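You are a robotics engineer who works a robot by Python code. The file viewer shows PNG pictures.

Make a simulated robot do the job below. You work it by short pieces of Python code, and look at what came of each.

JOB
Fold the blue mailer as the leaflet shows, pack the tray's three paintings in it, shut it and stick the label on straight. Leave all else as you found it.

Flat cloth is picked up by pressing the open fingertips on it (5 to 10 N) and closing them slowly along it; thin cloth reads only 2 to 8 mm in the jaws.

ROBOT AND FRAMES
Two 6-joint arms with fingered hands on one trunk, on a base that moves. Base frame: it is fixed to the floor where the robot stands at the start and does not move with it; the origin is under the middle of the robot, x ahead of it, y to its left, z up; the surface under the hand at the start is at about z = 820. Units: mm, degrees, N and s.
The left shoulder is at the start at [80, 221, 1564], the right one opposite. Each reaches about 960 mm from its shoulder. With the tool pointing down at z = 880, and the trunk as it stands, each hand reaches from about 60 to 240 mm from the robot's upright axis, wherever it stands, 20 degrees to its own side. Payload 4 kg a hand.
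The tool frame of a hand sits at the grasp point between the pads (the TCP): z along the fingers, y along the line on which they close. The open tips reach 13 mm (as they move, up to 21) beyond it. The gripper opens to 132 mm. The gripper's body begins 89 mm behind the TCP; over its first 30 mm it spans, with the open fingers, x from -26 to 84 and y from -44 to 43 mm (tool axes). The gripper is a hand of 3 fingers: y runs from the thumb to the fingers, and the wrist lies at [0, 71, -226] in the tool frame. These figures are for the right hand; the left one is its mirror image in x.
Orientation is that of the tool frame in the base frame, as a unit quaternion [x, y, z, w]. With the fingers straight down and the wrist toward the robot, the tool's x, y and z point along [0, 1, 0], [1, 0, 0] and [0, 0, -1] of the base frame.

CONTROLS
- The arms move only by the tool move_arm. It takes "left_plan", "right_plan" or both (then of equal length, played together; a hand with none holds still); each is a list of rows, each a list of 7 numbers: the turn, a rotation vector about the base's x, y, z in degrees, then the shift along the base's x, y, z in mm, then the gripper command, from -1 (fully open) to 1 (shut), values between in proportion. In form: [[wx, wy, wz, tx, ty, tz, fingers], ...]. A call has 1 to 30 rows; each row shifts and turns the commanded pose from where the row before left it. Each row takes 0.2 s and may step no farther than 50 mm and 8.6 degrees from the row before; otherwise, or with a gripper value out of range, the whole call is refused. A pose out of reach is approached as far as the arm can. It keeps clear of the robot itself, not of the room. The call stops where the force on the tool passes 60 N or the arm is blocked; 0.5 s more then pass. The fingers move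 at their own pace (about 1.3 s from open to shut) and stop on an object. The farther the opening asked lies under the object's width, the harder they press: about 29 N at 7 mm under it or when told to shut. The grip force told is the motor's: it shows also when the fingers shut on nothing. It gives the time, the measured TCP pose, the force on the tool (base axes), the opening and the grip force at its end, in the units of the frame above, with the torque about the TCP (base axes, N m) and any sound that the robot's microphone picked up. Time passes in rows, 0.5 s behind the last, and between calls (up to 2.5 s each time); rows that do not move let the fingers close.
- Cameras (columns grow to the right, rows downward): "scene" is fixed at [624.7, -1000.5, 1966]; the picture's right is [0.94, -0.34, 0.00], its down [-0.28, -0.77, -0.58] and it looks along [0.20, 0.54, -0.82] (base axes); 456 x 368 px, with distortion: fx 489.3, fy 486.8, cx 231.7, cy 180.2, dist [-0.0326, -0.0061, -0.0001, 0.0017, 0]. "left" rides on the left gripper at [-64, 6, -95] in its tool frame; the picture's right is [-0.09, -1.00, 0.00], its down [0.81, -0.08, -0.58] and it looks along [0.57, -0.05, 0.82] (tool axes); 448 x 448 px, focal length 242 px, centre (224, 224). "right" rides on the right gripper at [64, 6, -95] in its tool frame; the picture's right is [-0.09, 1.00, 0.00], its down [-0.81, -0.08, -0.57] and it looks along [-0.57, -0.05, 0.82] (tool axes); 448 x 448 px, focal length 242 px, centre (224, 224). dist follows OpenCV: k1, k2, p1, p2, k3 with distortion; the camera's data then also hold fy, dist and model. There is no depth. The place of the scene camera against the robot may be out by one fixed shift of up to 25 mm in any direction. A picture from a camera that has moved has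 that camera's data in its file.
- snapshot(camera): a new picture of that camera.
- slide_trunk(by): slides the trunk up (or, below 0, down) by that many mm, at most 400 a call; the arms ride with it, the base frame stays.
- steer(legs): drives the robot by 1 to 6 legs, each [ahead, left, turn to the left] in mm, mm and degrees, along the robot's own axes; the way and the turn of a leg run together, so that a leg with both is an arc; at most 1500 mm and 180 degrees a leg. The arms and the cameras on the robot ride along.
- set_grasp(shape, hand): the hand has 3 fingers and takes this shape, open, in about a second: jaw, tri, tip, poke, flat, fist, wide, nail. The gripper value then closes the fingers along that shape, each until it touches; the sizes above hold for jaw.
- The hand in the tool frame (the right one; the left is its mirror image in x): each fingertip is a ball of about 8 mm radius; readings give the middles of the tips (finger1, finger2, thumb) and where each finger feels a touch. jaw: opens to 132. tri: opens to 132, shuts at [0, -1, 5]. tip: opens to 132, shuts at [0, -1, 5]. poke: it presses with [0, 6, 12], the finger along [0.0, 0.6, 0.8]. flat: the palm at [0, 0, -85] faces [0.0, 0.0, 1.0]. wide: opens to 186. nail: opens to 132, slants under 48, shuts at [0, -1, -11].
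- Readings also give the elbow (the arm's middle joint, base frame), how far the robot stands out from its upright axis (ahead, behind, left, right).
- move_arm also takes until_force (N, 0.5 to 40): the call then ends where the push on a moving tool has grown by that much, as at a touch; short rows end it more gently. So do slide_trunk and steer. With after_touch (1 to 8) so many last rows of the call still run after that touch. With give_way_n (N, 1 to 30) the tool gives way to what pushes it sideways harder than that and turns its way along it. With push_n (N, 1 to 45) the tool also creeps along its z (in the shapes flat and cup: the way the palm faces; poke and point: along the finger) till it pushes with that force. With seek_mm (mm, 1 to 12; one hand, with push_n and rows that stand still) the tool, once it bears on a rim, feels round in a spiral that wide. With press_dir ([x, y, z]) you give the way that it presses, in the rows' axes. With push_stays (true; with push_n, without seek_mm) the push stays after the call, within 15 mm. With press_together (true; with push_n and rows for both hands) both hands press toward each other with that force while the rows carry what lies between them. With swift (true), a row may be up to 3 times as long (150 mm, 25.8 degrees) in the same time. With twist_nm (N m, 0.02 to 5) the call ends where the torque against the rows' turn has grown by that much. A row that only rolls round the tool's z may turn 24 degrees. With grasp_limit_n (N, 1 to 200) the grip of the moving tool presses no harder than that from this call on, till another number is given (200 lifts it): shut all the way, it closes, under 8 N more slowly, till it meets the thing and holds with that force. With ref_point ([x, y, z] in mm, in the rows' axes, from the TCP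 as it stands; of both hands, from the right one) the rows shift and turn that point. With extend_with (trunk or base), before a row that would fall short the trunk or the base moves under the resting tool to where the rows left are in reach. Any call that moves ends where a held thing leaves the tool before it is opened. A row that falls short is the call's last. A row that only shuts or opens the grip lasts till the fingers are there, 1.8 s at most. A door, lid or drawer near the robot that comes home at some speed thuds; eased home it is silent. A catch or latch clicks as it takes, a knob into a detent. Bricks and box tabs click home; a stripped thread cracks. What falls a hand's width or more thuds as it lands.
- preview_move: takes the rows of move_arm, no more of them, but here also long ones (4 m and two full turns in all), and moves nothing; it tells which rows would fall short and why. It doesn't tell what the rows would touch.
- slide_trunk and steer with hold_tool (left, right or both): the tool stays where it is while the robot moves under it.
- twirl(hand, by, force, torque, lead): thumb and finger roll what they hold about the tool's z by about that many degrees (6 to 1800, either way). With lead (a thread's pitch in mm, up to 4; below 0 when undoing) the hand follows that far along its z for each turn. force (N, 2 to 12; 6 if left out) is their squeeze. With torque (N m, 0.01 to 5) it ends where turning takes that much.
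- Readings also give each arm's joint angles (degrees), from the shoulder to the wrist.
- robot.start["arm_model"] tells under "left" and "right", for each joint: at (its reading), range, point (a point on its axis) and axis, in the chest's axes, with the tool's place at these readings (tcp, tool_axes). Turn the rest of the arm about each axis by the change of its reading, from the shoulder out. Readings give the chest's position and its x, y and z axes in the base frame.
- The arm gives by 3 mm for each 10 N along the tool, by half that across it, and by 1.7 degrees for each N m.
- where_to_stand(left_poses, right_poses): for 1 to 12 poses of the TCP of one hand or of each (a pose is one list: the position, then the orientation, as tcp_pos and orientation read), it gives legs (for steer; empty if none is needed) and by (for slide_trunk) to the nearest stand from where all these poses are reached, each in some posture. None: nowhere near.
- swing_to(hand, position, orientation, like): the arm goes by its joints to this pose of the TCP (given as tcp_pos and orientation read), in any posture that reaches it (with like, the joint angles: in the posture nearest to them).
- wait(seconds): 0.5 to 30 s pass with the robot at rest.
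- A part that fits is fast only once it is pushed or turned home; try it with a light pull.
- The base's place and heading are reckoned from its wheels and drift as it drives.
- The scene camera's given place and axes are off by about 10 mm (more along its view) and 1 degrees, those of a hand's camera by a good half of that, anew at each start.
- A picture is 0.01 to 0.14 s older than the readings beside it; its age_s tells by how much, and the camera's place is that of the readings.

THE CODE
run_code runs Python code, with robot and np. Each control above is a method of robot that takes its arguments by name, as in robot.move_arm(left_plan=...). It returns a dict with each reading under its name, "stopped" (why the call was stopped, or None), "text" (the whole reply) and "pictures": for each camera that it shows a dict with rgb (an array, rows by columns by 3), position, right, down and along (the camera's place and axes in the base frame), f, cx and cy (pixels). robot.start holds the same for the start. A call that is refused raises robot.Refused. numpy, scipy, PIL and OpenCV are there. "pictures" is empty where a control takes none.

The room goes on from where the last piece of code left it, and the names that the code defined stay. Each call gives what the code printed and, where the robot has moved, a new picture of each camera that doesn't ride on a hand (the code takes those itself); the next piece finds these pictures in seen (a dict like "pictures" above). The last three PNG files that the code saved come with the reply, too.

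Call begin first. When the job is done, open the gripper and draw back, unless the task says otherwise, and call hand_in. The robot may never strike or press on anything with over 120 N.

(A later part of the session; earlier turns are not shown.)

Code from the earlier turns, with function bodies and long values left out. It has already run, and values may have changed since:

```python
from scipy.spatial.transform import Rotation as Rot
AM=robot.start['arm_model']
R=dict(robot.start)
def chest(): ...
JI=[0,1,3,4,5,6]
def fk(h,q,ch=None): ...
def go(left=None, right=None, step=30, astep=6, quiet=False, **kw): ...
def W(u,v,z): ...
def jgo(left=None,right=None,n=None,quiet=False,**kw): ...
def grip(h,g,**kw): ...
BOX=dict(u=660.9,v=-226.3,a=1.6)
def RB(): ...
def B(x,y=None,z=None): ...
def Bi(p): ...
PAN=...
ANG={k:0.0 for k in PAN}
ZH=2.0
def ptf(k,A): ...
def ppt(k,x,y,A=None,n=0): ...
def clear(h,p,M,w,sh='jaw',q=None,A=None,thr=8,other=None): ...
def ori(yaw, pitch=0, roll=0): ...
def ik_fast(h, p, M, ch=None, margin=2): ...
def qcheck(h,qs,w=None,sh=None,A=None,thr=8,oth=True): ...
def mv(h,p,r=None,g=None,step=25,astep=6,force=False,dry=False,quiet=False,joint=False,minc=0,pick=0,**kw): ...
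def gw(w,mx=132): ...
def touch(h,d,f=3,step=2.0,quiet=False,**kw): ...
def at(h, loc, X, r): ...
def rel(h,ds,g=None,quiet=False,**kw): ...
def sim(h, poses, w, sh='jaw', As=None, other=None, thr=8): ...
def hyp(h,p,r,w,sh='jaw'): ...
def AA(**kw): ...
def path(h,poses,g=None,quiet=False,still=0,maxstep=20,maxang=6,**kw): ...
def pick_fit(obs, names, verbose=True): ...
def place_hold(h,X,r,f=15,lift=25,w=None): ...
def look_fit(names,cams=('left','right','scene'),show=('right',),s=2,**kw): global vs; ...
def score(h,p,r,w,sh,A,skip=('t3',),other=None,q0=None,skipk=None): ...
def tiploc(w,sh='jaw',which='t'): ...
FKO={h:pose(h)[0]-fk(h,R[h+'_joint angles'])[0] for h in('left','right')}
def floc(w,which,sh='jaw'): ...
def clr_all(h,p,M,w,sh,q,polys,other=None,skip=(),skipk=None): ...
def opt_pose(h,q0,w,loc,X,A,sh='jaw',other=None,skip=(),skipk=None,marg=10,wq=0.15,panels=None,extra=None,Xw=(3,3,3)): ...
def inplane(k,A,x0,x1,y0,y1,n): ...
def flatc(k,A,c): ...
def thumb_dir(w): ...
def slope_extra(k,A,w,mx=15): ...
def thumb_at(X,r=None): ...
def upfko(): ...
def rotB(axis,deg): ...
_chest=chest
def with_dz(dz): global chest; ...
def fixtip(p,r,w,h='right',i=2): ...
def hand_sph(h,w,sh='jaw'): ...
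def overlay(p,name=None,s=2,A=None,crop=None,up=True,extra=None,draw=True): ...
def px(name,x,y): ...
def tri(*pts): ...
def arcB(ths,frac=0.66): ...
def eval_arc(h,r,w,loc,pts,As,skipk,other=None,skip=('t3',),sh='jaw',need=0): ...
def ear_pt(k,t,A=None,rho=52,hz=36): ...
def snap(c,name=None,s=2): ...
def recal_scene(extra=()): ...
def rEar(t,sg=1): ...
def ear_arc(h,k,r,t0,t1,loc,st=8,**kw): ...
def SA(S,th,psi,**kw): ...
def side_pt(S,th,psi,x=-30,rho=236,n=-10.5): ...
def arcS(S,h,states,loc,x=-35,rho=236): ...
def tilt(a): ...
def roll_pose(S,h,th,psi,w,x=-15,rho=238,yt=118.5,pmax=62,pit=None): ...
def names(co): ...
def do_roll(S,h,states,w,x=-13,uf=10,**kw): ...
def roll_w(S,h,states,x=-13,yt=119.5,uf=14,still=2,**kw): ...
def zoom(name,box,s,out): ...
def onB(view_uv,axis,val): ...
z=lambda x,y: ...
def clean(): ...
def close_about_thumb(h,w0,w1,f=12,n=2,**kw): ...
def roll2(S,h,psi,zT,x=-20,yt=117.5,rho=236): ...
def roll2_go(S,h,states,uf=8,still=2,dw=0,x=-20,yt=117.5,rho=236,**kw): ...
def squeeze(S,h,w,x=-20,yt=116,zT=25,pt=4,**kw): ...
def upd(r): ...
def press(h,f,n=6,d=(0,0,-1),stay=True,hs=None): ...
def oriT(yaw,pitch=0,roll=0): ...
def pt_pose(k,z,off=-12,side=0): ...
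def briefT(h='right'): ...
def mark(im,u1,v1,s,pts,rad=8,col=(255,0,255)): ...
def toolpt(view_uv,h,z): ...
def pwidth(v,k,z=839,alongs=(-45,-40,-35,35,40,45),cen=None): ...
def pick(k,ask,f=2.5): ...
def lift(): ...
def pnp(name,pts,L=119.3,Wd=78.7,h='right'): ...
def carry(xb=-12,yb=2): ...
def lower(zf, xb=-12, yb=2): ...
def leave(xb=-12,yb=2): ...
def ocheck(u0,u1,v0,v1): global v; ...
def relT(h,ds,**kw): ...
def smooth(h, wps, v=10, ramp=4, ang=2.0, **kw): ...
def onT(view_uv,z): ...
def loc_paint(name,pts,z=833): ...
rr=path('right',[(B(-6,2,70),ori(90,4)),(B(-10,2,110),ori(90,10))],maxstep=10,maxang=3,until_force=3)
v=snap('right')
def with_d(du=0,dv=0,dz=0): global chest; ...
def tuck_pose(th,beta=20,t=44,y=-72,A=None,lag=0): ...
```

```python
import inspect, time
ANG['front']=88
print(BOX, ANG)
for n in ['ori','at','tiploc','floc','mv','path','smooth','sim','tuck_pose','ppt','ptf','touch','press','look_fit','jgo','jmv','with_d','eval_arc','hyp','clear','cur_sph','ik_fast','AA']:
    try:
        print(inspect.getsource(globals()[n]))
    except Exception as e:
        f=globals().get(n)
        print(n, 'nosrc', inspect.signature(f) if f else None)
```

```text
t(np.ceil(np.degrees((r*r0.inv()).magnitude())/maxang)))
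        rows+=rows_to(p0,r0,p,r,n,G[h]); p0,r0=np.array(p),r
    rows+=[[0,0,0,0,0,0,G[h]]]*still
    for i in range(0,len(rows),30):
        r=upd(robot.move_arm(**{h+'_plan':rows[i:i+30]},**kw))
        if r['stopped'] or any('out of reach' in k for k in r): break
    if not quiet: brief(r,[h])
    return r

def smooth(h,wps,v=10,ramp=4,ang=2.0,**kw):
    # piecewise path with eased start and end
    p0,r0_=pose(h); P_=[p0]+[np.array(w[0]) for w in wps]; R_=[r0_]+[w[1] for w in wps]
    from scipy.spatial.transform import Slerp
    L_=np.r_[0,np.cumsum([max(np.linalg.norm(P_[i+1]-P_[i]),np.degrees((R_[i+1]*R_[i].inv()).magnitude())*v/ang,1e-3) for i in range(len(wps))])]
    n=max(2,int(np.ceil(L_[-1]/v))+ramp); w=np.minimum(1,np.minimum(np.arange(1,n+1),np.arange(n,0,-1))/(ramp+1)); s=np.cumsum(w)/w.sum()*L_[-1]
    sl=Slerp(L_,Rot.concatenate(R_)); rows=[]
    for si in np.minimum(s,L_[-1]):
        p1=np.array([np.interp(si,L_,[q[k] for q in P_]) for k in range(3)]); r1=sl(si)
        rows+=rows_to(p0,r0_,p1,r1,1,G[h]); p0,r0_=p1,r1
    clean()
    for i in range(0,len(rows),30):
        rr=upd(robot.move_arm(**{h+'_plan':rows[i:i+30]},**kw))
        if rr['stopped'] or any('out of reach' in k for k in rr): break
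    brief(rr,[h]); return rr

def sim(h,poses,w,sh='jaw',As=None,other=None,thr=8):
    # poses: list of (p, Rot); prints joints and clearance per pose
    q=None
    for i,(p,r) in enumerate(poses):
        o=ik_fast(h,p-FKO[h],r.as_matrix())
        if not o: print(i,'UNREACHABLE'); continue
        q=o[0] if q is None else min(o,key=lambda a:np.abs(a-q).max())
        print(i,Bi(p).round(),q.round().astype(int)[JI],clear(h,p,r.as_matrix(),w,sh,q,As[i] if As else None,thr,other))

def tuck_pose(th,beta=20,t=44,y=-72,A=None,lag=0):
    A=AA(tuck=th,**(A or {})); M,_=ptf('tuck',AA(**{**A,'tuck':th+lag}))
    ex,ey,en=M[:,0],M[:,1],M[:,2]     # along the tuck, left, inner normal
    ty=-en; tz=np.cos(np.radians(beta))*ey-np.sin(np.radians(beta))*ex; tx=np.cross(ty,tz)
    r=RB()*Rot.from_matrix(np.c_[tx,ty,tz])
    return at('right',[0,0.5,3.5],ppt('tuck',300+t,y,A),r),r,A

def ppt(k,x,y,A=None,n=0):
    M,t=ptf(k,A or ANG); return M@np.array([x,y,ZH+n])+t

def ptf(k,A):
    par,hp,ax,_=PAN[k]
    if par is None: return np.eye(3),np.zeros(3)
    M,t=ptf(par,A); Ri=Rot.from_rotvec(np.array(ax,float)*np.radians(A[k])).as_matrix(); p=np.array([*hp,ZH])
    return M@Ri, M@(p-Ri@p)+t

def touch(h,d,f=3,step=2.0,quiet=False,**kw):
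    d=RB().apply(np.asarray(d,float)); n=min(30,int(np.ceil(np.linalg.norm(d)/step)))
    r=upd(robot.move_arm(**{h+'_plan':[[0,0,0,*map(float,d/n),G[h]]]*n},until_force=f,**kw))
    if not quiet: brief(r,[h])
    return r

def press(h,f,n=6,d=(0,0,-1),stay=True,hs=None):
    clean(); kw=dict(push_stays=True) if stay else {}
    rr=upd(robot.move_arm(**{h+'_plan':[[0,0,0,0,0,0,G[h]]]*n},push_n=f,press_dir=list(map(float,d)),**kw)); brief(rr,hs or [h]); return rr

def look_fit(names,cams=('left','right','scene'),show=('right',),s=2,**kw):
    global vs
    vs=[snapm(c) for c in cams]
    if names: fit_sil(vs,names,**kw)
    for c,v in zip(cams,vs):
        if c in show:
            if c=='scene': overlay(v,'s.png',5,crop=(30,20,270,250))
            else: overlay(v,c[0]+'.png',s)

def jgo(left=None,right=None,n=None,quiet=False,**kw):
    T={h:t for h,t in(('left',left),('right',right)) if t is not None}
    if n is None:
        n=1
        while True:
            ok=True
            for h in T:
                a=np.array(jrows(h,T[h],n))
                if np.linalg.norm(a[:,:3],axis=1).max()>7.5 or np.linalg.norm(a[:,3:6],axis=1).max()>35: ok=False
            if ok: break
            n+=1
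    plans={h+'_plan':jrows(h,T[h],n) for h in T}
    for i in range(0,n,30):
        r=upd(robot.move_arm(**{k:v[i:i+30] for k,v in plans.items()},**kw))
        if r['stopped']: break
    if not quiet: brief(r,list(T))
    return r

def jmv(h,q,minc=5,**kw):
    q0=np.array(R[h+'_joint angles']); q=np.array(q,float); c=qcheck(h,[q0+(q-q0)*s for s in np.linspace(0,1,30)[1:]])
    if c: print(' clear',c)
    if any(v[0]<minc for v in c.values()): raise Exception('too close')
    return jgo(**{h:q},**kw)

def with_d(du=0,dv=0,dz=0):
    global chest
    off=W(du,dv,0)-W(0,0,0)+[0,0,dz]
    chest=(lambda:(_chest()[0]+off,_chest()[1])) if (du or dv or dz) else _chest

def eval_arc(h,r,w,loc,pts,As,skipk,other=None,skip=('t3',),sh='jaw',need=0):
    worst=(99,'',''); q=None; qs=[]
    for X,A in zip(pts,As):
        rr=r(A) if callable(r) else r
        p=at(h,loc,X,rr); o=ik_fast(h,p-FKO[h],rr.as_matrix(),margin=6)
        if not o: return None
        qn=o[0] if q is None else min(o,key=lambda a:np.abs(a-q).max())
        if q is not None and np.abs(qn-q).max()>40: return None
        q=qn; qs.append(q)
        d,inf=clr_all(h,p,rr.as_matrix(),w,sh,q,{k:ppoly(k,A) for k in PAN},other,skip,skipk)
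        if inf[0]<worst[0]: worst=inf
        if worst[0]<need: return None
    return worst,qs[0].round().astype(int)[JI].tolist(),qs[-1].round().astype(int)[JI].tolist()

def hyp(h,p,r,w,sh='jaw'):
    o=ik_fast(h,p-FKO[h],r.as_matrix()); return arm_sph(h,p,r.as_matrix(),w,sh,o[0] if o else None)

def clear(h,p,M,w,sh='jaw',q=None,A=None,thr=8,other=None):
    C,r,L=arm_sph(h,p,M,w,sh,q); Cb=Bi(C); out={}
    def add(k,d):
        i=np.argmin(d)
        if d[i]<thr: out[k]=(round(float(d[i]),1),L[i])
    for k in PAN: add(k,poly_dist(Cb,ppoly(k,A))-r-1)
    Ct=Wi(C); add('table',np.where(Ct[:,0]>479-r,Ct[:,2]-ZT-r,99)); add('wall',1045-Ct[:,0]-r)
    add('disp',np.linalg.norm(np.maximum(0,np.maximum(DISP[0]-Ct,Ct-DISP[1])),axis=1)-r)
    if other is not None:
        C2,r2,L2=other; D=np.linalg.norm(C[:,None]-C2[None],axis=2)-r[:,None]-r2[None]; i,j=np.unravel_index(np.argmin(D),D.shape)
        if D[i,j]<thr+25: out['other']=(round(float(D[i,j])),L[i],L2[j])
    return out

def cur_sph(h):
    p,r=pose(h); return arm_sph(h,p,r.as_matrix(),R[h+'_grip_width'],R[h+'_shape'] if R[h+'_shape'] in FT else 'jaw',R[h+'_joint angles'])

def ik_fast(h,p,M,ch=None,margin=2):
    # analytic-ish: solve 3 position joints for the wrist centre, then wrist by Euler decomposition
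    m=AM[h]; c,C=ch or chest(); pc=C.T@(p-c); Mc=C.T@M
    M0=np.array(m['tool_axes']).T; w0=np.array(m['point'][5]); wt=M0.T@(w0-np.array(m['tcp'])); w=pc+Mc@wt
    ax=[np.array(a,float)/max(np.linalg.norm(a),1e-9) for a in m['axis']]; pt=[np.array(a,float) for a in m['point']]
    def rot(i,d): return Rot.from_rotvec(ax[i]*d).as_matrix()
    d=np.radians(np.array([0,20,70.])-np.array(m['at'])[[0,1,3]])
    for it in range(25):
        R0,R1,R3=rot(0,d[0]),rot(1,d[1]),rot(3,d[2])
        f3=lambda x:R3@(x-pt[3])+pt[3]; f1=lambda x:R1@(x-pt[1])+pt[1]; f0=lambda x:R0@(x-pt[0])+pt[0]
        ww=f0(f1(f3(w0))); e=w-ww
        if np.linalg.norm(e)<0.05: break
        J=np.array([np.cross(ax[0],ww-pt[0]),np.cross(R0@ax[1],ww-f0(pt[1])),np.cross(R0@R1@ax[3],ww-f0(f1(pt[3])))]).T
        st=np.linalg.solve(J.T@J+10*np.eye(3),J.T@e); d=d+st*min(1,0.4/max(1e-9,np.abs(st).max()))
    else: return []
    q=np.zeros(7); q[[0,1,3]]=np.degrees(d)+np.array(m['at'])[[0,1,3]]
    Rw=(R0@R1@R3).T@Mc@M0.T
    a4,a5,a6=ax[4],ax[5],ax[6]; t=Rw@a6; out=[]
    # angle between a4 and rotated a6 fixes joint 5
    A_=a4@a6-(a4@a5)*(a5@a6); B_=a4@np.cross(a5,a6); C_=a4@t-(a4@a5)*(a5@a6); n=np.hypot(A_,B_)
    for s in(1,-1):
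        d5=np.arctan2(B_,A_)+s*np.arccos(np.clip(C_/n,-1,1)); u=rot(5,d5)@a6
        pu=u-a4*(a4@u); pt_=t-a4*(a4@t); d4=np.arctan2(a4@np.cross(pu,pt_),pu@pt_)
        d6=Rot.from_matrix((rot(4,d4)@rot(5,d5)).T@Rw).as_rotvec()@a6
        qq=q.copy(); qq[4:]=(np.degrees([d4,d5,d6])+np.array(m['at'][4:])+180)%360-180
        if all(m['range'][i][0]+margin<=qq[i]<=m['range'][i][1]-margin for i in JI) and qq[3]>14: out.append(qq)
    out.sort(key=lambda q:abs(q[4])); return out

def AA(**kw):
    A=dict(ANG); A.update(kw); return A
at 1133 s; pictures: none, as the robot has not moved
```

```python
print(BOX, ANG)
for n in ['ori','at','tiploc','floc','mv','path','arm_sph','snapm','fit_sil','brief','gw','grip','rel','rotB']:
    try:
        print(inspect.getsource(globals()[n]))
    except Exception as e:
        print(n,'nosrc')
print(PAN)
look_fit(None,show=('left','right','scene'))
```

```text
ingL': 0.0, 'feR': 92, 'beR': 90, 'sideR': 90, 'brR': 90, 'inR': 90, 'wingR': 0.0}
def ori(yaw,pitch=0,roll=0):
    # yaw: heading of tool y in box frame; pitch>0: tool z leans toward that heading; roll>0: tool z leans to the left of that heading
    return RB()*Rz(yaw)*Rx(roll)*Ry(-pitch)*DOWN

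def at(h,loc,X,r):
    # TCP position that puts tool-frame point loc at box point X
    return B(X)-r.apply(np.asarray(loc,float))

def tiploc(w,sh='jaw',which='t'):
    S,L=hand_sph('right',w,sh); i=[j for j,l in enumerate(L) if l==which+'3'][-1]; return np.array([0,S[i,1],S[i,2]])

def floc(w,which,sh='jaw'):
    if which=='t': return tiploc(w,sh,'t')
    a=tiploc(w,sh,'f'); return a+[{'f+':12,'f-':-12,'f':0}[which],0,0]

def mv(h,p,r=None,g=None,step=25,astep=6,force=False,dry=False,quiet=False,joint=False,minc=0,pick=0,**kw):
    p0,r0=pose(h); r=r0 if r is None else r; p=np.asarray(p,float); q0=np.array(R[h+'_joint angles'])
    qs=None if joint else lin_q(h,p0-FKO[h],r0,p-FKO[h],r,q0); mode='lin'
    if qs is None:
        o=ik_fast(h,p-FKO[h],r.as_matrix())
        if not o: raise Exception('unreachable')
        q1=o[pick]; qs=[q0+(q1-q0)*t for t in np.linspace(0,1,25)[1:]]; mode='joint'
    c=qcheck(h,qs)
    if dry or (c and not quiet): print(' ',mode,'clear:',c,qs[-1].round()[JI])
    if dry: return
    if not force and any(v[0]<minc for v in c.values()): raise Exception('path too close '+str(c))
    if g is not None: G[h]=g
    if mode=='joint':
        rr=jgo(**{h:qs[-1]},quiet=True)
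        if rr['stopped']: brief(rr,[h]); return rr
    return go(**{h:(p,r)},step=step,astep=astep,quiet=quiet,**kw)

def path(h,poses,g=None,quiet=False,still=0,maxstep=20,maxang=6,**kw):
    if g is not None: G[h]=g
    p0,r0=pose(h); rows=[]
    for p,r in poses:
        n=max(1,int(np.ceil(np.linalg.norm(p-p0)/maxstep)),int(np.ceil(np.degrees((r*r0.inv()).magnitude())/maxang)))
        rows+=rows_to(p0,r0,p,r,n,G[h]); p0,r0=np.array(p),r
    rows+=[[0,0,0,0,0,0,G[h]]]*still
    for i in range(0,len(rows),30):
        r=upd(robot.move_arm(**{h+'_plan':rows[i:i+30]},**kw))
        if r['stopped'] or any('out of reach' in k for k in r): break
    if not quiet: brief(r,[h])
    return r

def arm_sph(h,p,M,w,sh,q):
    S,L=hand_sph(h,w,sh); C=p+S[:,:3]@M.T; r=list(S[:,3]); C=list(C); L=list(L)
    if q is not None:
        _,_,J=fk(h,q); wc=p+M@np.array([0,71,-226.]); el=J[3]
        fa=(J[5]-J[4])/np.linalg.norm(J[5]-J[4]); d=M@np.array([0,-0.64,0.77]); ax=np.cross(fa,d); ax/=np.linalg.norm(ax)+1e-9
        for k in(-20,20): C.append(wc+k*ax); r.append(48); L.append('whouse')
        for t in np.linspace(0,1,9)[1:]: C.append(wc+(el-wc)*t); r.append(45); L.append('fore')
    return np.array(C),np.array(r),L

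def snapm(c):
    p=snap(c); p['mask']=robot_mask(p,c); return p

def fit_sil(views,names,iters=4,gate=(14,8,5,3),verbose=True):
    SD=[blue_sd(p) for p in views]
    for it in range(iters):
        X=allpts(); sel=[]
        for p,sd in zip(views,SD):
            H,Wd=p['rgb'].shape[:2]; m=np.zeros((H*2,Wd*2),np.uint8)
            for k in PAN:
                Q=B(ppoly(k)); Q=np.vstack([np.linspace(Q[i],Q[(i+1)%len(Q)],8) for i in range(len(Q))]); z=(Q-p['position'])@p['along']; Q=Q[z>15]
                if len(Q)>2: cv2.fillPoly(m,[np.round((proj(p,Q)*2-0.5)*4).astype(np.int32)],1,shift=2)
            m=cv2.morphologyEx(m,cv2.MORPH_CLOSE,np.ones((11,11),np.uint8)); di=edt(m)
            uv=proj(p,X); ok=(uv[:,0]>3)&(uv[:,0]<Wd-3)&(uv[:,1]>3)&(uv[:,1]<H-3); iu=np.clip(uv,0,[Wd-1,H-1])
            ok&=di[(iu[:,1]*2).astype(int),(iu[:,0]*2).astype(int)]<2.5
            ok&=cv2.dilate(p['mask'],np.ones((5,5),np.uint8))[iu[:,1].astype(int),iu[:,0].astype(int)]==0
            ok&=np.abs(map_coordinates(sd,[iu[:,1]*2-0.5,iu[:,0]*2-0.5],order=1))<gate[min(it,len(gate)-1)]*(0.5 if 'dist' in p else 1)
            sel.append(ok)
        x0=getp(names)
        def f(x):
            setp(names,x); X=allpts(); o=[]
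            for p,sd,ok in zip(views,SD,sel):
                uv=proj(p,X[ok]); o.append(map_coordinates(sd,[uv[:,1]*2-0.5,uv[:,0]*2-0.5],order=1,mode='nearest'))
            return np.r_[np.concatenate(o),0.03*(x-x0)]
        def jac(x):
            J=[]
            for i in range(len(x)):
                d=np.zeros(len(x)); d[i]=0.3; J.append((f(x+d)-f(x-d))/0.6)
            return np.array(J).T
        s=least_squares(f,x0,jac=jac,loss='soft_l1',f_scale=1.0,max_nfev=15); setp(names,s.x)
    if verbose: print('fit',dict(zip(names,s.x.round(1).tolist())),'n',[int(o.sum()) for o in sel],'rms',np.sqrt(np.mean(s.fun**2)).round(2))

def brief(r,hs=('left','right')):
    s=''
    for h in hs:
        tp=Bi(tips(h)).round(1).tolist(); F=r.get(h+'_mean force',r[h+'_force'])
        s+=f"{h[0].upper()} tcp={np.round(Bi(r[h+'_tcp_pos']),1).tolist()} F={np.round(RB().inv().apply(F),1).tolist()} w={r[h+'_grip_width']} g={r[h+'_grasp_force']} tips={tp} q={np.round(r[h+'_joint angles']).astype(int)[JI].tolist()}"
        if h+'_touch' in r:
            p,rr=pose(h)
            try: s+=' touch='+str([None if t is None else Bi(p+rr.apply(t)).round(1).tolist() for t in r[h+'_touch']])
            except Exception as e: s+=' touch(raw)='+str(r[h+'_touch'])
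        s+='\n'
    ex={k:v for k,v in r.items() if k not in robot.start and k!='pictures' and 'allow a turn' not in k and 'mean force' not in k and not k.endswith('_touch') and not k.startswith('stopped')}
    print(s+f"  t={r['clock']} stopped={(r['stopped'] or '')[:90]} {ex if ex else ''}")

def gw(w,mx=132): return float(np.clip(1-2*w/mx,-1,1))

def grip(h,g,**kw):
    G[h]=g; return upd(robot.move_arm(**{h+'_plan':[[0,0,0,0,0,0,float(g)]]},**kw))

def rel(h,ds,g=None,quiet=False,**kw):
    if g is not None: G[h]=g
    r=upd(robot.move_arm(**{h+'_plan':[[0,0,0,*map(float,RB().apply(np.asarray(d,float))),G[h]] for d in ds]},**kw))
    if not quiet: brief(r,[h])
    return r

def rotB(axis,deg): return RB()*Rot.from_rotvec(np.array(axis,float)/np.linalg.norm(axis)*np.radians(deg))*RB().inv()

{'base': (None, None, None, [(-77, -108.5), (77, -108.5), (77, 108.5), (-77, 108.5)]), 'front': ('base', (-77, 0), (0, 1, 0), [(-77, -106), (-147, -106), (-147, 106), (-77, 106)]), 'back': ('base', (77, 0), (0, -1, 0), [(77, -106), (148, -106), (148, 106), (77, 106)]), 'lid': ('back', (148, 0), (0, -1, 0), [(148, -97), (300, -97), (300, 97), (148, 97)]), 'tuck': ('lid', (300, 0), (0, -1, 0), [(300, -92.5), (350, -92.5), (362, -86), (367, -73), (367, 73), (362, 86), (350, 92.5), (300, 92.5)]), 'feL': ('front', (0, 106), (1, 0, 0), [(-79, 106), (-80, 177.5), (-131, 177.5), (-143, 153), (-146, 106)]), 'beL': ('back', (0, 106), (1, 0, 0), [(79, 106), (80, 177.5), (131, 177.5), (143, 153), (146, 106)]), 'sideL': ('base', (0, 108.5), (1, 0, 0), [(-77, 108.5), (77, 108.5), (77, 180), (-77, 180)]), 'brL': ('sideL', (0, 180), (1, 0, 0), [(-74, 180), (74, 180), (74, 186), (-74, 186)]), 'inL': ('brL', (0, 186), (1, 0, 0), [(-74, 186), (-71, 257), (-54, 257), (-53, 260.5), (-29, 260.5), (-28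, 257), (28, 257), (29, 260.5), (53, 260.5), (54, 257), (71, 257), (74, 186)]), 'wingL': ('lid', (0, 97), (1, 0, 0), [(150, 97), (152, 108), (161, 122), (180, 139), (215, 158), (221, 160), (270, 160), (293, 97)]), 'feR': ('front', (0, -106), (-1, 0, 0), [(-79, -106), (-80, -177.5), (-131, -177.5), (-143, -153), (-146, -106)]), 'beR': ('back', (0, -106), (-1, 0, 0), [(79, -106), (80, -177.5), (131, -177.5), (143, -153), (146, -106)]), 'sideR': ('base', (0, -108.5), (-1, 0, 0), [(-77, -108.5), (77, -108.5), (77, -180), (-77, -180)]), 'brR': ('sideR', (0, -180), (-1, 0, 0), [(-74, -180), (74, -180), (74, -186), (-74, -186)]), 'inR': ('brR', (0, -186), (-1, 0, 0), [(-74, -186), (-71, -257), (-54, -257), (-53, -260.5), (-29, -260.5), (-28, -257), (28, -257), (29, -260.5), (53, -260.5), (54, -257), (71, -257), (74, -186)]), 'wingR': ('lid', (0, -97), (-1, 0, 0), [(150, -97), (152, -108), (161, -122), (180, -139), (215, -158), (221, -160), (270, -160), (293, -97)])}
at 1133 s; pictures: l.png, r.png, s.png
```

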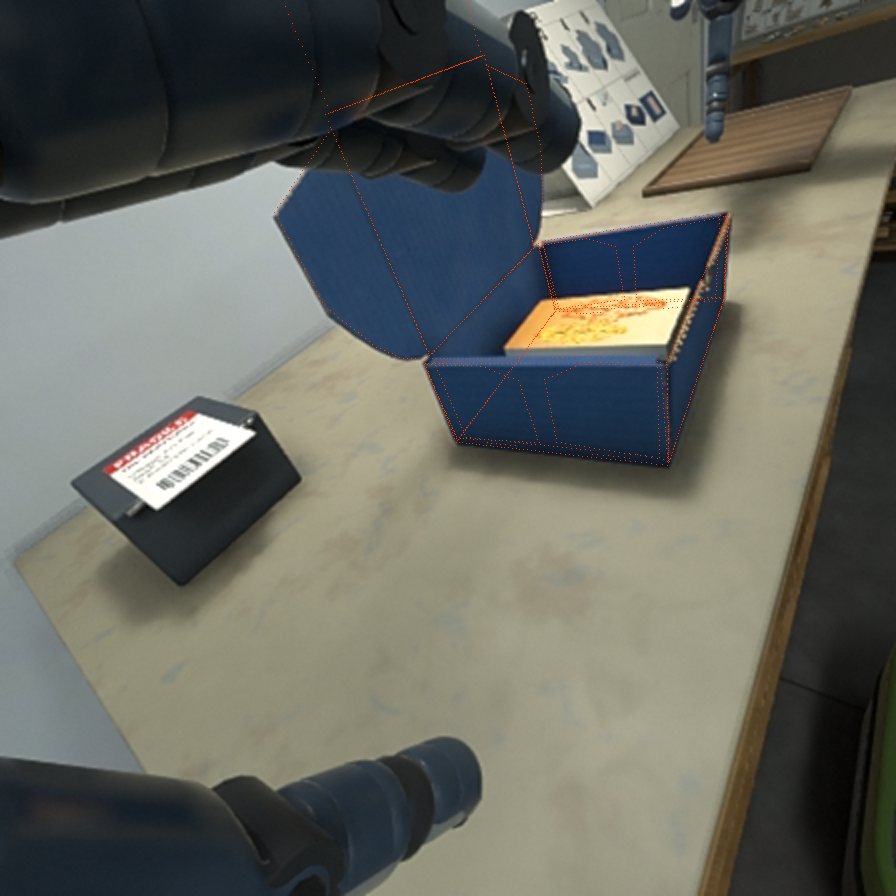

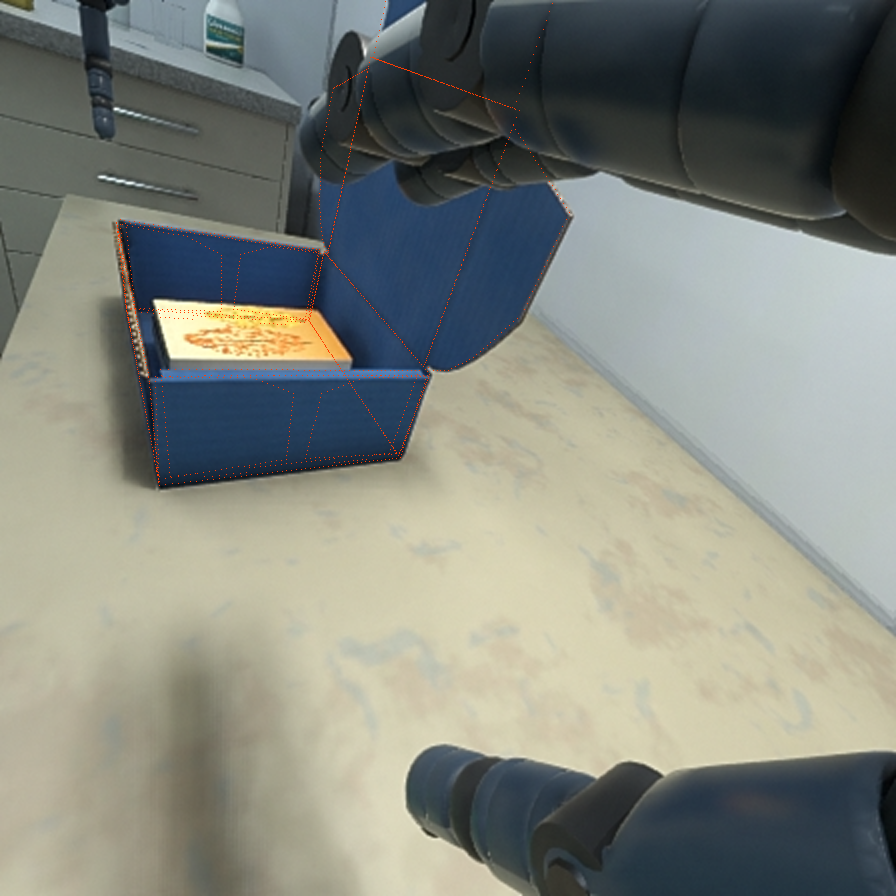

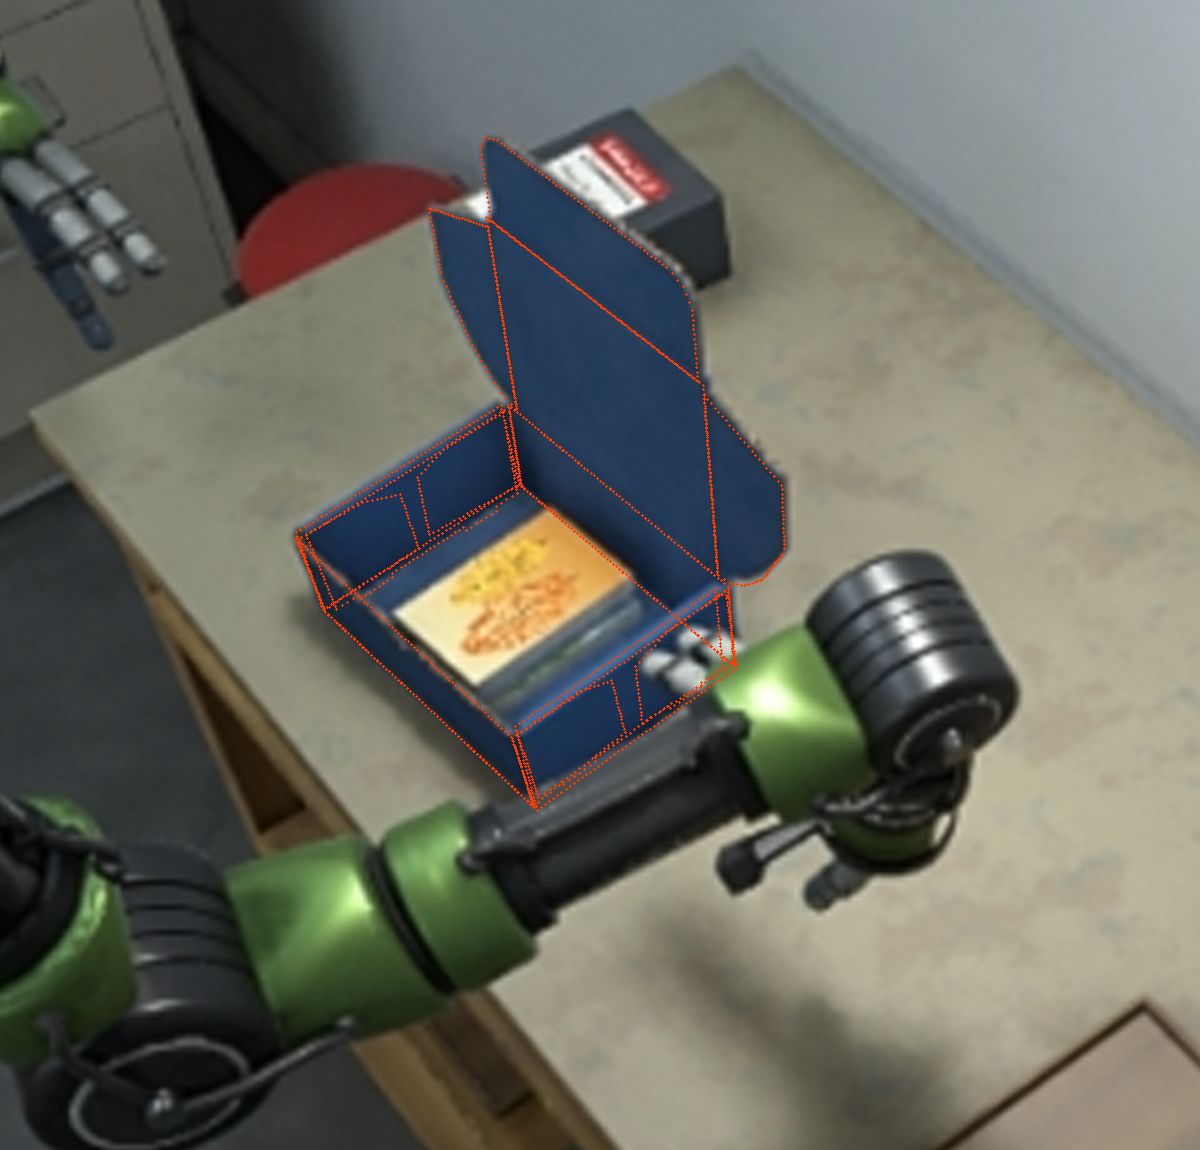

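```python
import os,glob
print(os.getcwd())
print([ (os.path.basename(f)) for f in sorted(glob.glob('*.png'),key=os.path.getmtime)])
print(BOX,ANG,ZH)
print(AM['right']['range'])
```

```text
/workdir/runs/start0
['scene.png', 'leaf.png', 'shapes.png', 'left.png', 'right.png', 'mos.png', 'n.png', 'm.png', 'r2.png', 'l3.png', 'l2.png', 'z3.png', 'z2.png', 'lab.png', 'o.png', 'z1.png', 'r0.png', 'l.png', 'r.png', 's.png']
{'u': 629.9621049770756, 'v': -212.18373603335192, 'a': 5.717511361374733} {'base': 0.0, 'front': 88, 'back': 86.96650701973603, 'lid': 0, 'tuck': 0.0, 'feL': 92, 'beL': 89, 'sideL': 90, 'brL': 90, 'inL': 90, 'wingL': 0.0, 'feR': 92, 'beR': 90, 'sideR': 90, 'brR': 90, 'inR': 90, 'wingR': 0.0} 2.0
[[-107.0, 107.0], [-66.0, 124.0], [0.0, 0.0], [2.0, 147.0], [-164.0, 164.0], [-115.0, 115.0], [-172.0, 172.0]]
at 1133 s; pictures: none, as the robot has not moved
```

View /workdir/runs/start0/lab.png

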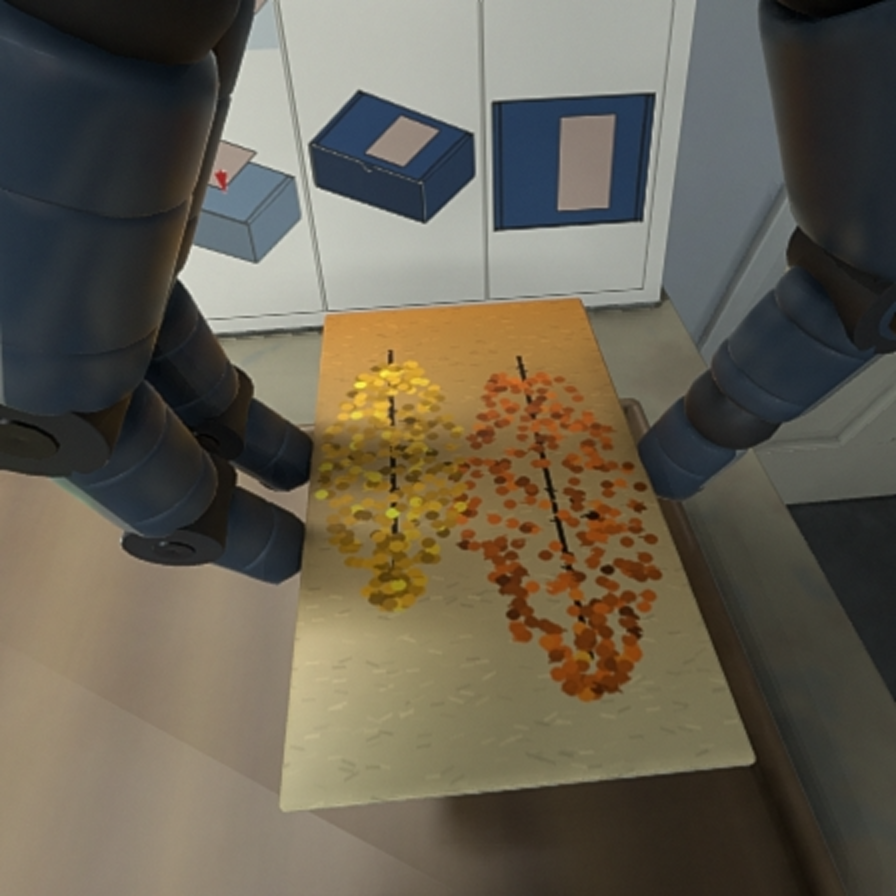

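View /workdir/runs/start0/leaf.png

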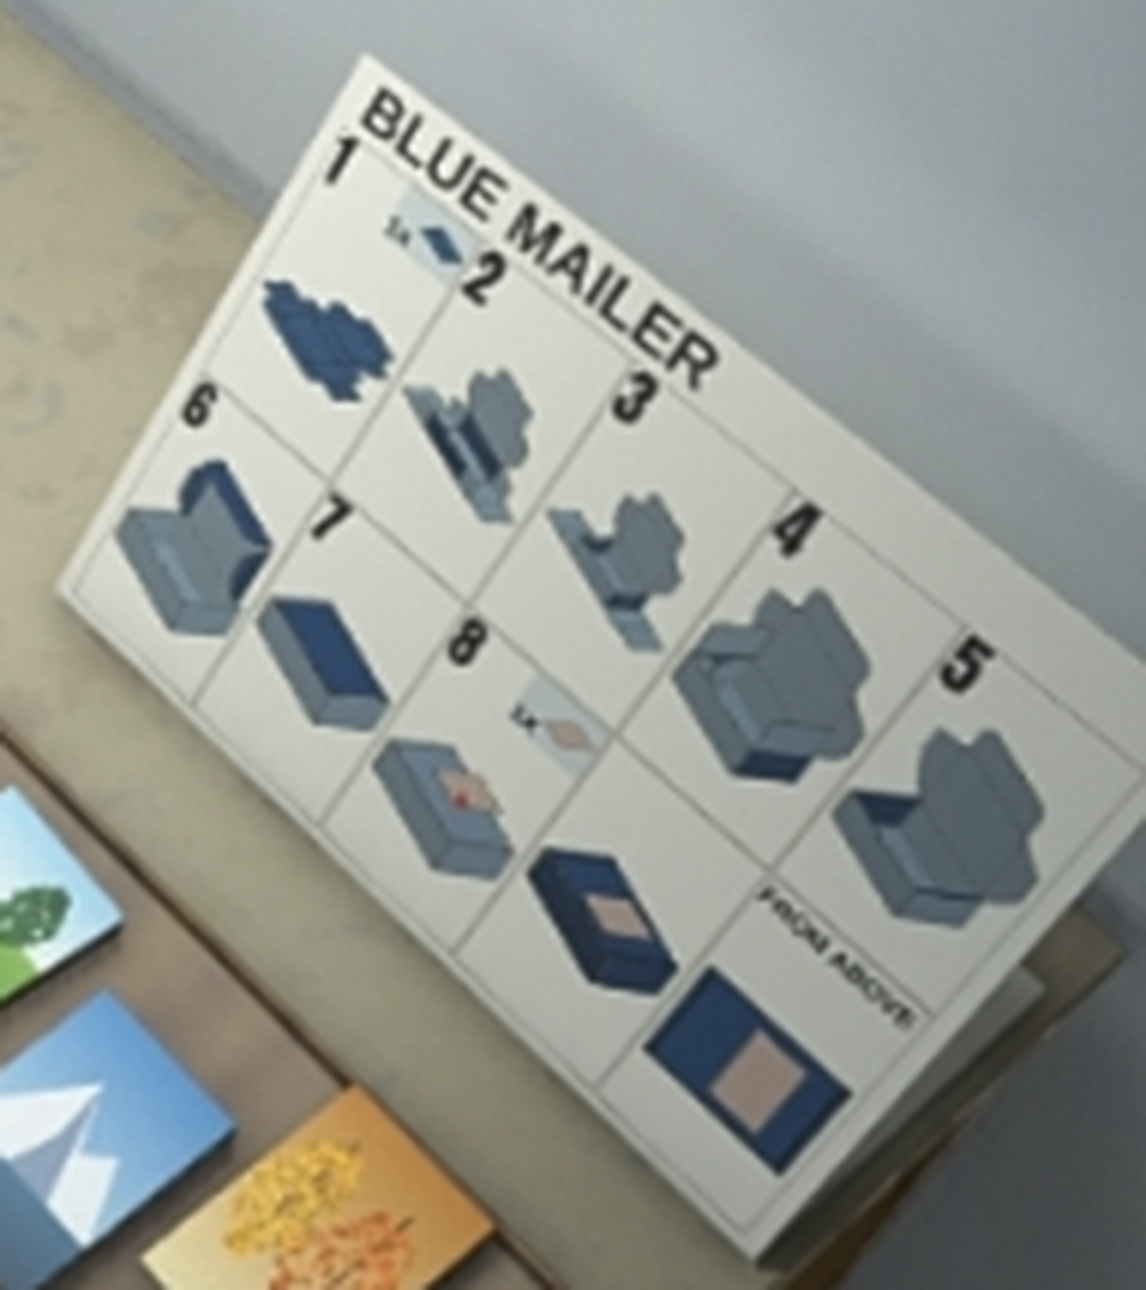

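```python
for w in (0,40,80,132):
    S,L=hand_sph('right',w); print(w,[(l,S[i].round().astype(int).tolist()) for i,l in enumerate(L) if l[0] in 'tf' and S[i,0]>=0][::2])
S,L=hand_sph('right',0); print([(l,S[i].round().astype(int).tolist()) for i,l in enumerate(L) if l[0] not in 'tf'])
rH=ori(-90,35); pH=at('left',floc(0,'f'),[-15,105.5,74.5+8],rH)
sim('left',[(pH,rH)],0)
oth=hyp('left',pH,rH,0)
def tuck_top(th,lead,lid=0,t=48,y=-10):
    A=AA(tuck=th,lid=lid); p=(ANG['back']-90)+lid+th+lead; r=ori(0,p)
    return at('right',[0,-0.5,4.5],ppt('tuck',300+t,y,A),r),r,A
for l0 in (15,25):
    T_=[tuck_top(th,l0+(10-l0)*th/95) for th in (0,10,20,40,60,80,95)]
    sim('right',[(a,b) for a,b,c in T_],2.4,As=[c for a,b,c in T_],other=oth)
```

```text
0 [('f1', [12, 33, -84, 10]), ('f1', [12, 36, -62, 10]), ('f1', [12, 39, -40, 10]), ('f2', [12, 32, -27, 9]), ('f2', [12, 25, -14, 9]), ('f3', [12, 19, -5, 8]), ('f3', [12, 12, 0, 8]), ('f3', [12, 6, 4, 8]), ('t1', [0, -33, -69, 10]), ('t1', [0, -37, -50, 10]), ('t2', [0, -34, -35, 9]), ('t2', [0, -24, -24, 9]), ('t2', [0, -14, -14, 9]), ('t3', [0, -10, -7, 8]), ('t3', [0, -7, 0, 8])]
40 [('f1', [12, 37, -85, 10]), ('f1', [12, 47, -65, 10]), ('f1', [12, 56, -45, 10]), ('f2', [12, 52, -31, 9]), ('f2', [12, 48, -17, 9]), ('f3', [12, 42, -7, 8]), ('f3', [12, 35, -1, 8]), ('f3', [12, 27, 5, 8]), ('t1', [0, -40, -71, 10]), ('t1', [0, -51, -54, 10]), ('t2', [0, -52, -39, 9]), ('t2', [0, -45, -27, 9]), ('t2', [0, -38, -15, 9]), ('t3', [0, -34, -7, 8]), ('t3', [0, -31, 0, 8])]
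80 [('f1', [12, 38, -86, 10]), ('f1', [12, 49, -67, 10]), ('f1', [12, 61, -48, 10]), ('f2', [12, 60, -34, 9]), ('f2', [12, 60, -20, 9]), ('f3', [12, 57, -9, 8]), ('f3', [12, 52, -2, 8]), ('f3', [12, 48, 5, 8]), ('t1', [0, -41, -71, 10]), ('t1', [0, -53, -55, 10]), ('t2', [0, -58, -40, 9]), ('t2', [0, -55, -28, 9]), ('t2', [0, -53, -15, 9]), ('t3', [0, -51, -7, 8]), ('t3', [0, -50, 0, 8])]
132 [('f1', [12, 39, -86, 10]), ('f1', [12, 52, -69, 10]), ('f1', [12, 65, -51, 10]), ('f2', [12, 69, -37, 9]), ('f2', [12, 73, -24, 9]), ('f3', [12, 75, -13, 8]), ('f3', [12, 74, -4, 8]), ('f3', [12, 74, 5, 8]), ('t1', [0, -42, -72, 10]), ('t1', [0, -55, -56, 10]), ('t2', [0, -64, -41, 9]), ('t2', [0, -67, -28, 9]), ('t2', [0, -70, -15, 9]), ('t3', [0, -72, -7, 8]), ('t3', [0, -74, 0, 8])]
[('palm', [0, -16, -117, 31]), ('palm', [0, 0, -117, 31]), ('palm', [0, 16, -117, 31]), ('cam', [62, 6, -110, 23]), ('cam', [42, 0, -120, 14]), ('cam', [-62, 6, -110, 23]), ('cam', [-42, 0, -120, 14]), ('wrist', [0, 15, -152, 34]), ('wrist', [0, 34, -177, 34]), ('wrist', [0, 52, -201, 34]), ('wrist', [0, 71, -226, 34])]
0 [-15. 113.  82.] [  6   0  96  -5 -96 -91] {'feL': (4.7, 'f3'), 'sideL': (-1.8, 't3'), 'brL': (-1.8, 't3'), 'inL': (0.2, 'f3')}
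0 UNREACHABLE
1 UNREACHABLE
2 UNREACHABLE
3 [ 57. -10. 266.] [ -39   15  104   -6 -111   30] {'tuck': (-3.2, 't3')}
4 [ 45. -10. 253.] [-45   3 108 -17 -88  35] {'tuck': (-3.2, 't3')}
5 [ 38. -10. 236.] [-49  -4 101 -34 -64  49] {'tuck': (-3.2, 't3')}
6 [ 36. -10. 223.] [-51  -4  90 -55 -49  69] {'tuck': (-3.2, 't3')}
0 UNREACHABLE
1 UNREACHABLE
2 UNREACHABLE
3 [ 57. -10. 266.] [ -40   12  106   -9 -105   31] {'tuck': (-3.2, 't3')}
4 [ 44. -10. 253.] [-45   2 108 -20 -84  37] {'tuck': (-3.2, 't3')}
5 [ 38. -10. 236.] [-49  -4 101 -36 -62  50] {'tuck': (-3.2, 't3')}
6 [ 36. -10. 223.] [-51  -4  90 -55 -49  69] {'tuck': (-3.2, 't3')}
at 1133 s; pictures: none, as the robot has not moved
```

```python
def flap_pose(k,x,y,A,side,beta,lead,Aor=None):
    # pinch on panel k at flat point (x,y). side=+1: thumb on inner face; beta: tilt from radial toward hinge direction; lead: extra turn about hinge
    A2=dict(A); A2[k]=A[k]+lead; M,_=ptf(k,A2); ex,ey,en=M[:,0],M[:,1],M[:,2]
    rad,hin={'tuck':(ex,ey),'wingR':(-ey,-ex),'wingL':(ey,-ex)}[k]
    ty=-side*en; tz=-np.cos(np.radians(beta))*rad+np.sin(np.radians(beta))*hin
    r=RB()*Rot.from_matrix(np.c_[np.cross(ty,tz),ty,tz])
    return at('right',[0,-0.5,4.5],ppt(k,x,y,A),r),r
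def chain(h,poses,margin=4):
    best=None
    o=ik_fast(h,poses[0][0]-FKO[h],poses[0][1].as_matrix(),margin=margin)
    for q in o:
        qs=[q]
        for p,r in poses[1:]:
            oo=ik_fast(h,p-FKO[h],r.as_matrix(),margin=margin)
            if not oo: break
            qn=min(oo,key=lambda a:np.abs(a-qs[-1]).max())
            if np.abs(qn-qs[-1]).max()>45: break
            qs.append(qn)
        else: return qs
    return None
ths=np.linspace(0,95,10)
for du,dz in ((0,0),(0,85),(-100,85),(-200,85),(-200,0)):
    with_d(du,0,dz)
    for side in (1,-1):
        for beta in (0,30,60,-30):
            for l0 in (0,20):
                ps=[flap_pose('tuck',348,-10-beta*0.9,AA(tuck=t),side,beta,l0+(5-l0)*t/95) for t in ths]
                qs=chain('right',ps)
                if qs: print(du,dz,side,beta,l0,qs[0].round().astype(int)[JI],qs[5].round().astype(int)[JI],qs[-1].round().astype(int)[JI])
with_d()
```

```text
0 0 -1 0 0 [ -33   30   88  -16  -85 -156] [ -48   -2  104  -81  -42 -105] [ -48    6   57 -152  -83  -37]
0 0 -1 0 20 [ -37   18  100  -28  -69 -151] [ -49   -3   99 -100  -43  -86] [ -48    6   57 -152  -83  -37]
0 0 -1 60 0 [  -5   15   91 -130   62   18] [ -5  -2  92 -68  47 -72] [  -5    8   57  -42   92 -132]
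0 0 -1 60 20 [  -5    9   94 -117   49   -5] [ -5  -2  88 -58  53 -87] [  -5    8   57  -42   92 -132]
-100 85 1 30 20 [ -14   54   27   27 -103   -6] [-18  13  83  19 -76 -14] [-20   6  69  32 -22 -42]
at 1133 s; pictures: none, as the robot has not moved
```

```python
def rep(h,ps,As,w,other,thr=10,skip=('t3','f3')):
    qs=chain(h,ps)
    if not qs: return None
    worst={}
    for (p,r),q,A in zip(ps,qs,As):
        for k,v in clear(h,p,r.as_matrix(),w,'jaw',q,A,thr,other).items():
            if k not in worst or v[0]<worst[k][0]: worst[k]=v
    return qs[0].round().astype(int)[JI].tolist(),qs[-1].round().astype(int)[JI].tolist(),worst
ths=np.linspace(0,100,11)
for beta,y in ((0,-10),(15,-25),(30,-40),(45,-60),(60,-70),(75,-72)):
    for l0 in (0,15):
        As=[AA(tuck=t) for t in ths]
        ps=[flap_pose('tuck',348,y,A,-1,beta,l0+(5-l0)*A['tuck']/100) for A in As]
        print('tuck',beta,l0,rep('right',ps,As,2.4,oth))
ths=np.linspace(0,120,13)
for side in (1,-1):
  for beta in (0,20,40,55):
    for l1 in (0,-15):
        As=[AA(tuck=60,wingR=t) for t in ths]
        ps=[flap_pose('wingR',245,-97-46,A,side,beta,l1*A['wingR']/120) for A in As]
        print('wing',side,beta,l1,rep('right',ps,As,2.4,oth))
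```

```text
tuck 0 0 ([-33, 30, 88, -16, -85, -156], [-47, 11, 46, -156, -93, -33], {'tuck': (-3.5, 't3')})
tuck 0 15 ([-36, 21, 98, -24, -73, -153], [-47, 11, 46, -156, -93, -33], {'tuck': (-3.9, 't3')})
tuck 15 0 None
tuck 15 15 None
tuck 30 0 None
tuck 30 15 None
tuck 45 0 ([-10, 18, 96, -147, 69, 23], [-11, 4, 58, -30, 88, -151], {'tuck': (-3.5, 't3')})
tuck 45 15 ([-10, 11, 102, -144, 55, 12], [-11, 4, 58, -30, 88, -151], {'tuck': (-3.9, 'f3')})
tuck 60 0 ([-4, 15, 91, -130, 63, 18], [-4, 11, 50, -43, 99, -137], {'tuck': (-3.4, 't3')})
tuck 60 15 ([-4, 11, 94, -121, 53, 2], [-4, 11, 50, -43, 99, -137], {'tuck': (-4.4, 'f3')})
tuck 75 0 None
tuck 75 15 None
wing 1 0 0 None
wing 1 0 -15 None
wing 1 20 0 None
wing 1 20 -15 None
wing 1 40 0 None
wing 1 40 -15 None
wing 1 55 0 None
wing 1 55 -15 None
wing -1 0 0 None
wing -1 0 -15 None
wing -1 20 0 None
wing -1 20 -15 None
wing -1 40 0 None
wing -1 40 -15 None
wing -1 55 0 None
wing -1 55 -15 None
at 1133 s; pictures: none, as the robot has not moved
```

```python
ths=np.linspace(0,120,7)
for side,beta in ((-1,20),(-1,40),(-1,55),(1,55)):
    print(side,beta)
    for t in ths:
        p,r=flap_pose('wingR',245,-97-46,AA(tuck=60,wingR=t),side,beta,0)
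        print('  ',t,Bi(p).round(),[q.round().astype(int)[JI].tolist() for q in ik_fast('right',p-FKO['right'],r.as_matrix())])
```

```text
-1 20
   0.0 [  85. -147.  171.] [[6, 17, 65, 75, -61, 170], [6, 17, 65, -105, 61, -10]]
   20.0 [  68. -144.  172.] [[3, 1, 86, -115, 41, 6]]
   40.0 [  53. -135.  173.] [[-7, -10, 98, 25, -18, -129], [-7, -10, 98, -155, 18, 51]]
   60.0 [  42. -122.  174.] [[-24, -14, 102, -58, -33, -40], [-24, -14, 102, 122, 33, 140]]
   80.0 [  36. -105.  174.] [[-40, -8, 97, -71, -67, -21], [-40, -8, 97, 109, 67, 159]]
   100.0 [ 37. -88. 174.] [[-49, 3, 85, -73, -95, -12], [-49, 3, 85, 107, 95, 168]]
   120.0 [ 43. -71. 174.] []
-1 40
   0.0 [  86. -146.  173.] [[2, 15, 80, -130, 61, 1]]
   20.0 [  69. -143.  174.] [[-2, 3, 96, 31, -49, -154], [-2, 3, 96, -149, 49, 26]]
   40.0 [  54. -135.  174.] [[-12, -5, 105, -4, -43, -114]]
   60.0 [  43. -121.  175.] [[-25, -7, 108, -38, -55, -73], [-25, -7, 108, 142, 55, 107]]
   80.0 [  37. -105.  175.] [[-37, -3, 103, -54, -79, -50], [-37, -3, 103, 126, 79, 130]]
   100.0 [ 38. -88. 175.] [[-45, 7, 91, -60, -101, -35], [-45, 7, 91, 120, 101, 145]]
   120.0 [ 44. -72. 175.] []
-1 55
   0.0 [  86. -146.  173.] [[-4, 15, 87, -149, 64, 7]]
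   20.0 [  69. -142.  174.] [[-8, 6, 99, 12, -58, -147]]
   40.0 [  55. -134.  175.] [[-16, 1, 105, -14, -60, -115]]
   60.0 [  44. -121.  176.] [[-26, 0, 106, -35, -72, -87], [-26, 0, 106, 145, 72, 93]]
   80.0 [  38. -105.  176.] [[-35, 5, 101, -47, -90, -66], [-35, 5, 101, 133, 90, 114]]
   100.0 [ 38. -88. 176.] [[-40, 13, 91, -52, -108, -49], [-40, 13, 91, 128, 108, 131]]
   120.0 [ 44. -72. 176.] []
1 55
   0.0 [  87. -146.  173.] []
   20.0 [  70. -143.  174.] []
   40.0 [  55. -135.  175.] []
   60.0 [  44. -122.  176.] [[-7, 7, 97, 51, -97, 59], [-7, 7, 97, -129, 97, -121]]
   80.0 [  38. -106.  176.] [[-15, 1, 105, 42, -79, 78], [-15, 1, 105, -138, 79, -102]]
   100.0 [ 38. -89. 176.] [[-24, 0, 106, 24, -63, 104], [-24, 0, 106, -156, 63, -76]]
   120.0 [ 44. -73. 176.] [[-34, 3, 102, -1, -57, 135]]
at 1133 s; pictures: none, as the robot has not moved
```

```python
grip('left',gw(10))
rH=ori(-90,35)
mv('left',at('left',floc(10,'f'),[-15,105.5,74.5+8+22],rH),rH)
p,r=flap_pose('tuck',348,-10,AA(),-1,0,10)
pre=p-r.apply([0,0,50])
grip('right',gw(50),grasp_limit_n=200)
mv('right',B(-20,-250,330),ori(135,15))
mv('right',pre,r)
look_fit(None,show=('left','right','scene'))
```

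```text
L tcp=[-14.0, 117.1, 99.8] F=[0.5, -0.5, 0.1] w=10.1 g=0.1 tips=[[-25.7, 103.8, 103.9], [-2.1, 103.8, 103.0], [-14.0, 126.5, 88.0]] q=[7, 0, 99, -5, -99, -92]
  t=1137.9 stopped= 
Traceback (most recent call last):
  File "code190", line 8, in <module>
    mv('right',B(-20,-250,330),ori(135,15))
    ~~^^^^^^^^^^^^^^^^^^^^^^^^^^^^^^^^^^^^^
  File "code31", line 35, in mv
    if not o: raise Exception('unreachable')
              ^^^^^^^^^^^^^^^^^^^^^^^^^^^^^^
Exception: unreachable
at 1140 s; pictures: scene
```

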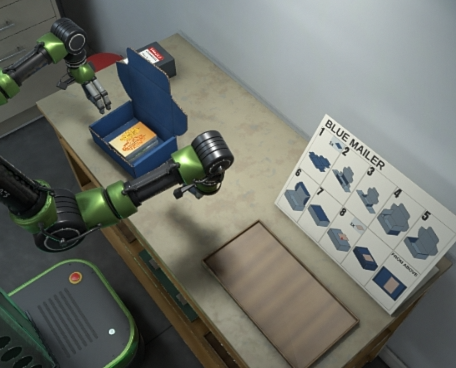

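```python
print(R['right_joint angles'])
print([q.round() for q in ik_fast('right',pre-FKO['right'],r.as_matrix())])
via=(B(20,-200,300),ori(180,-25))
print([q.round() for q in ik_fast('right',via[0]-FKO['right'],via[1].as_matrix())])
mv('right',*via,dry=True)
```

```text
[13.6, 7.9, 0.0, 94.0, 10.0, -105.0, -107.7]
[array([ -36.,   27.,    0.,  100.,  -21.,  -85., -157.]), array([-36.,  27.,   0., 100., 159.,  85.,  23.])]
[]
Traceback (most recent call last):
  File "code191", line 6, in <module>
    mv('right',*via,dry=True)
    ~~^^^^^^^^^^^^^^^^^^^^^^^
  File "code31", line 35, in mv
    if not o: raise Exception('unreachable')
              ^^^^^^^^^^^^^^^^^^^^^^^^^^^^^^
Exception: unreachable
at 1140 s; pictures: none, as the robot has not moved
```

```python
q0=np.array(R['right_joint angles']); q1=ik_fast('right',pre-FKO['right'],r.as_matrix())[0]
for s in np.linspace(0,1,9):
    q=q0+(q1-q0)*s; pp,MM,_=fk('right',q); print(s,Bi(pp+FKO['right']).round(),qcheck('right',[q],thr=40))
```

```text
0.0 [ -41. -273.  152.] {}
0.125 [ -20. -251.  164.] {}
0.25 [   1. -226.  177.] {}
0.375 [  22. -198.  194.] {}
0.5 [  40. -167.  213.] {'wingR': (24.7, 't3')}
0.625 [  57. -133.  236.] {'wingR': (13.7, 't3')}
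0.75 [ 70. -95. 263.] {'lid': (24.1, 't3'), 'tuck': (7.3, 't3'), 'wingR': (30.6, 't3')}
0.875 [ 80. -53. 293.] {'tuck': (11.6, 't3')}
1.0 [ 84. -10. 327.] {'tuck': (34.5, 't3')}
at 1140 s; pictures: none, as the robot has not moved
```

```python
def route(h,q1,tries=60,want=22,seed=0,oth=True,A=None,w=None):
    q0=np.array(R[h+'_joint angles']); rng=np.random.default_rng(seed); best=None
    def ev(vs_):
        pts=[q0]+vs_+[q1]; qs=[a+(b-a)*s for a,b in zip(pts[:-1],pts[1:]) for s in np.linspace(0,1,10)[1:]]
        c=qcheck(h,qs[:-1],thr=want+20,oth=oth,A=A,w=w); return min([v[0] for v in c.values()]+[99]),c
    d,c=ev([])
    best=(d,[],c)
    lo=np.array([x[0] for x in AM[h]['range']])+4; hi=np.array([x[1] for x in AM[h]['range']])-4
    for i in range(tries):
        if best[0]>=want: break
        v=(q0+q1)/2+rng.normal(0,1,7)*[14,14,0,12,12,12,12]; v=np.clip(v,lo,hi); v[2]=0
        d,c=ev([v])
        if d>best[0]: best=(d,[v],c)
    return best
t0=time.time(); b=route('right',q1,want=25); print(b,time.time()-t0)
if b[0]>15:
    for v in b[1]+[q1]: jgo(right=v,quiet=True)
    go(right=(pre,r))
    look_fit(None,show=('left','right','scene'))
```

```text
(37.4, [array([ -17.92740037,   21.95438078,    0.        ,  116.14975933,
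         10.3247981 ,  -87.15691422, -158.73935106])], {'tuck': (37.4, 't3')}) 2.903275966644287
R tcp=[84.5, -9.3, 325.7] F=[-0.9, -0.5, 0.1] w=49.0 g=0.0 tips=[[51.8, -21.5, 315.8], [52.3, 2.7, 317.5], [118.8, -9.4, 326.2]] q=[-36, 26, 101, -21, -84, -157]
  t=1145.5 stopped=
at 1146 s; pictures: scene, l.png, r.png, s.png
```

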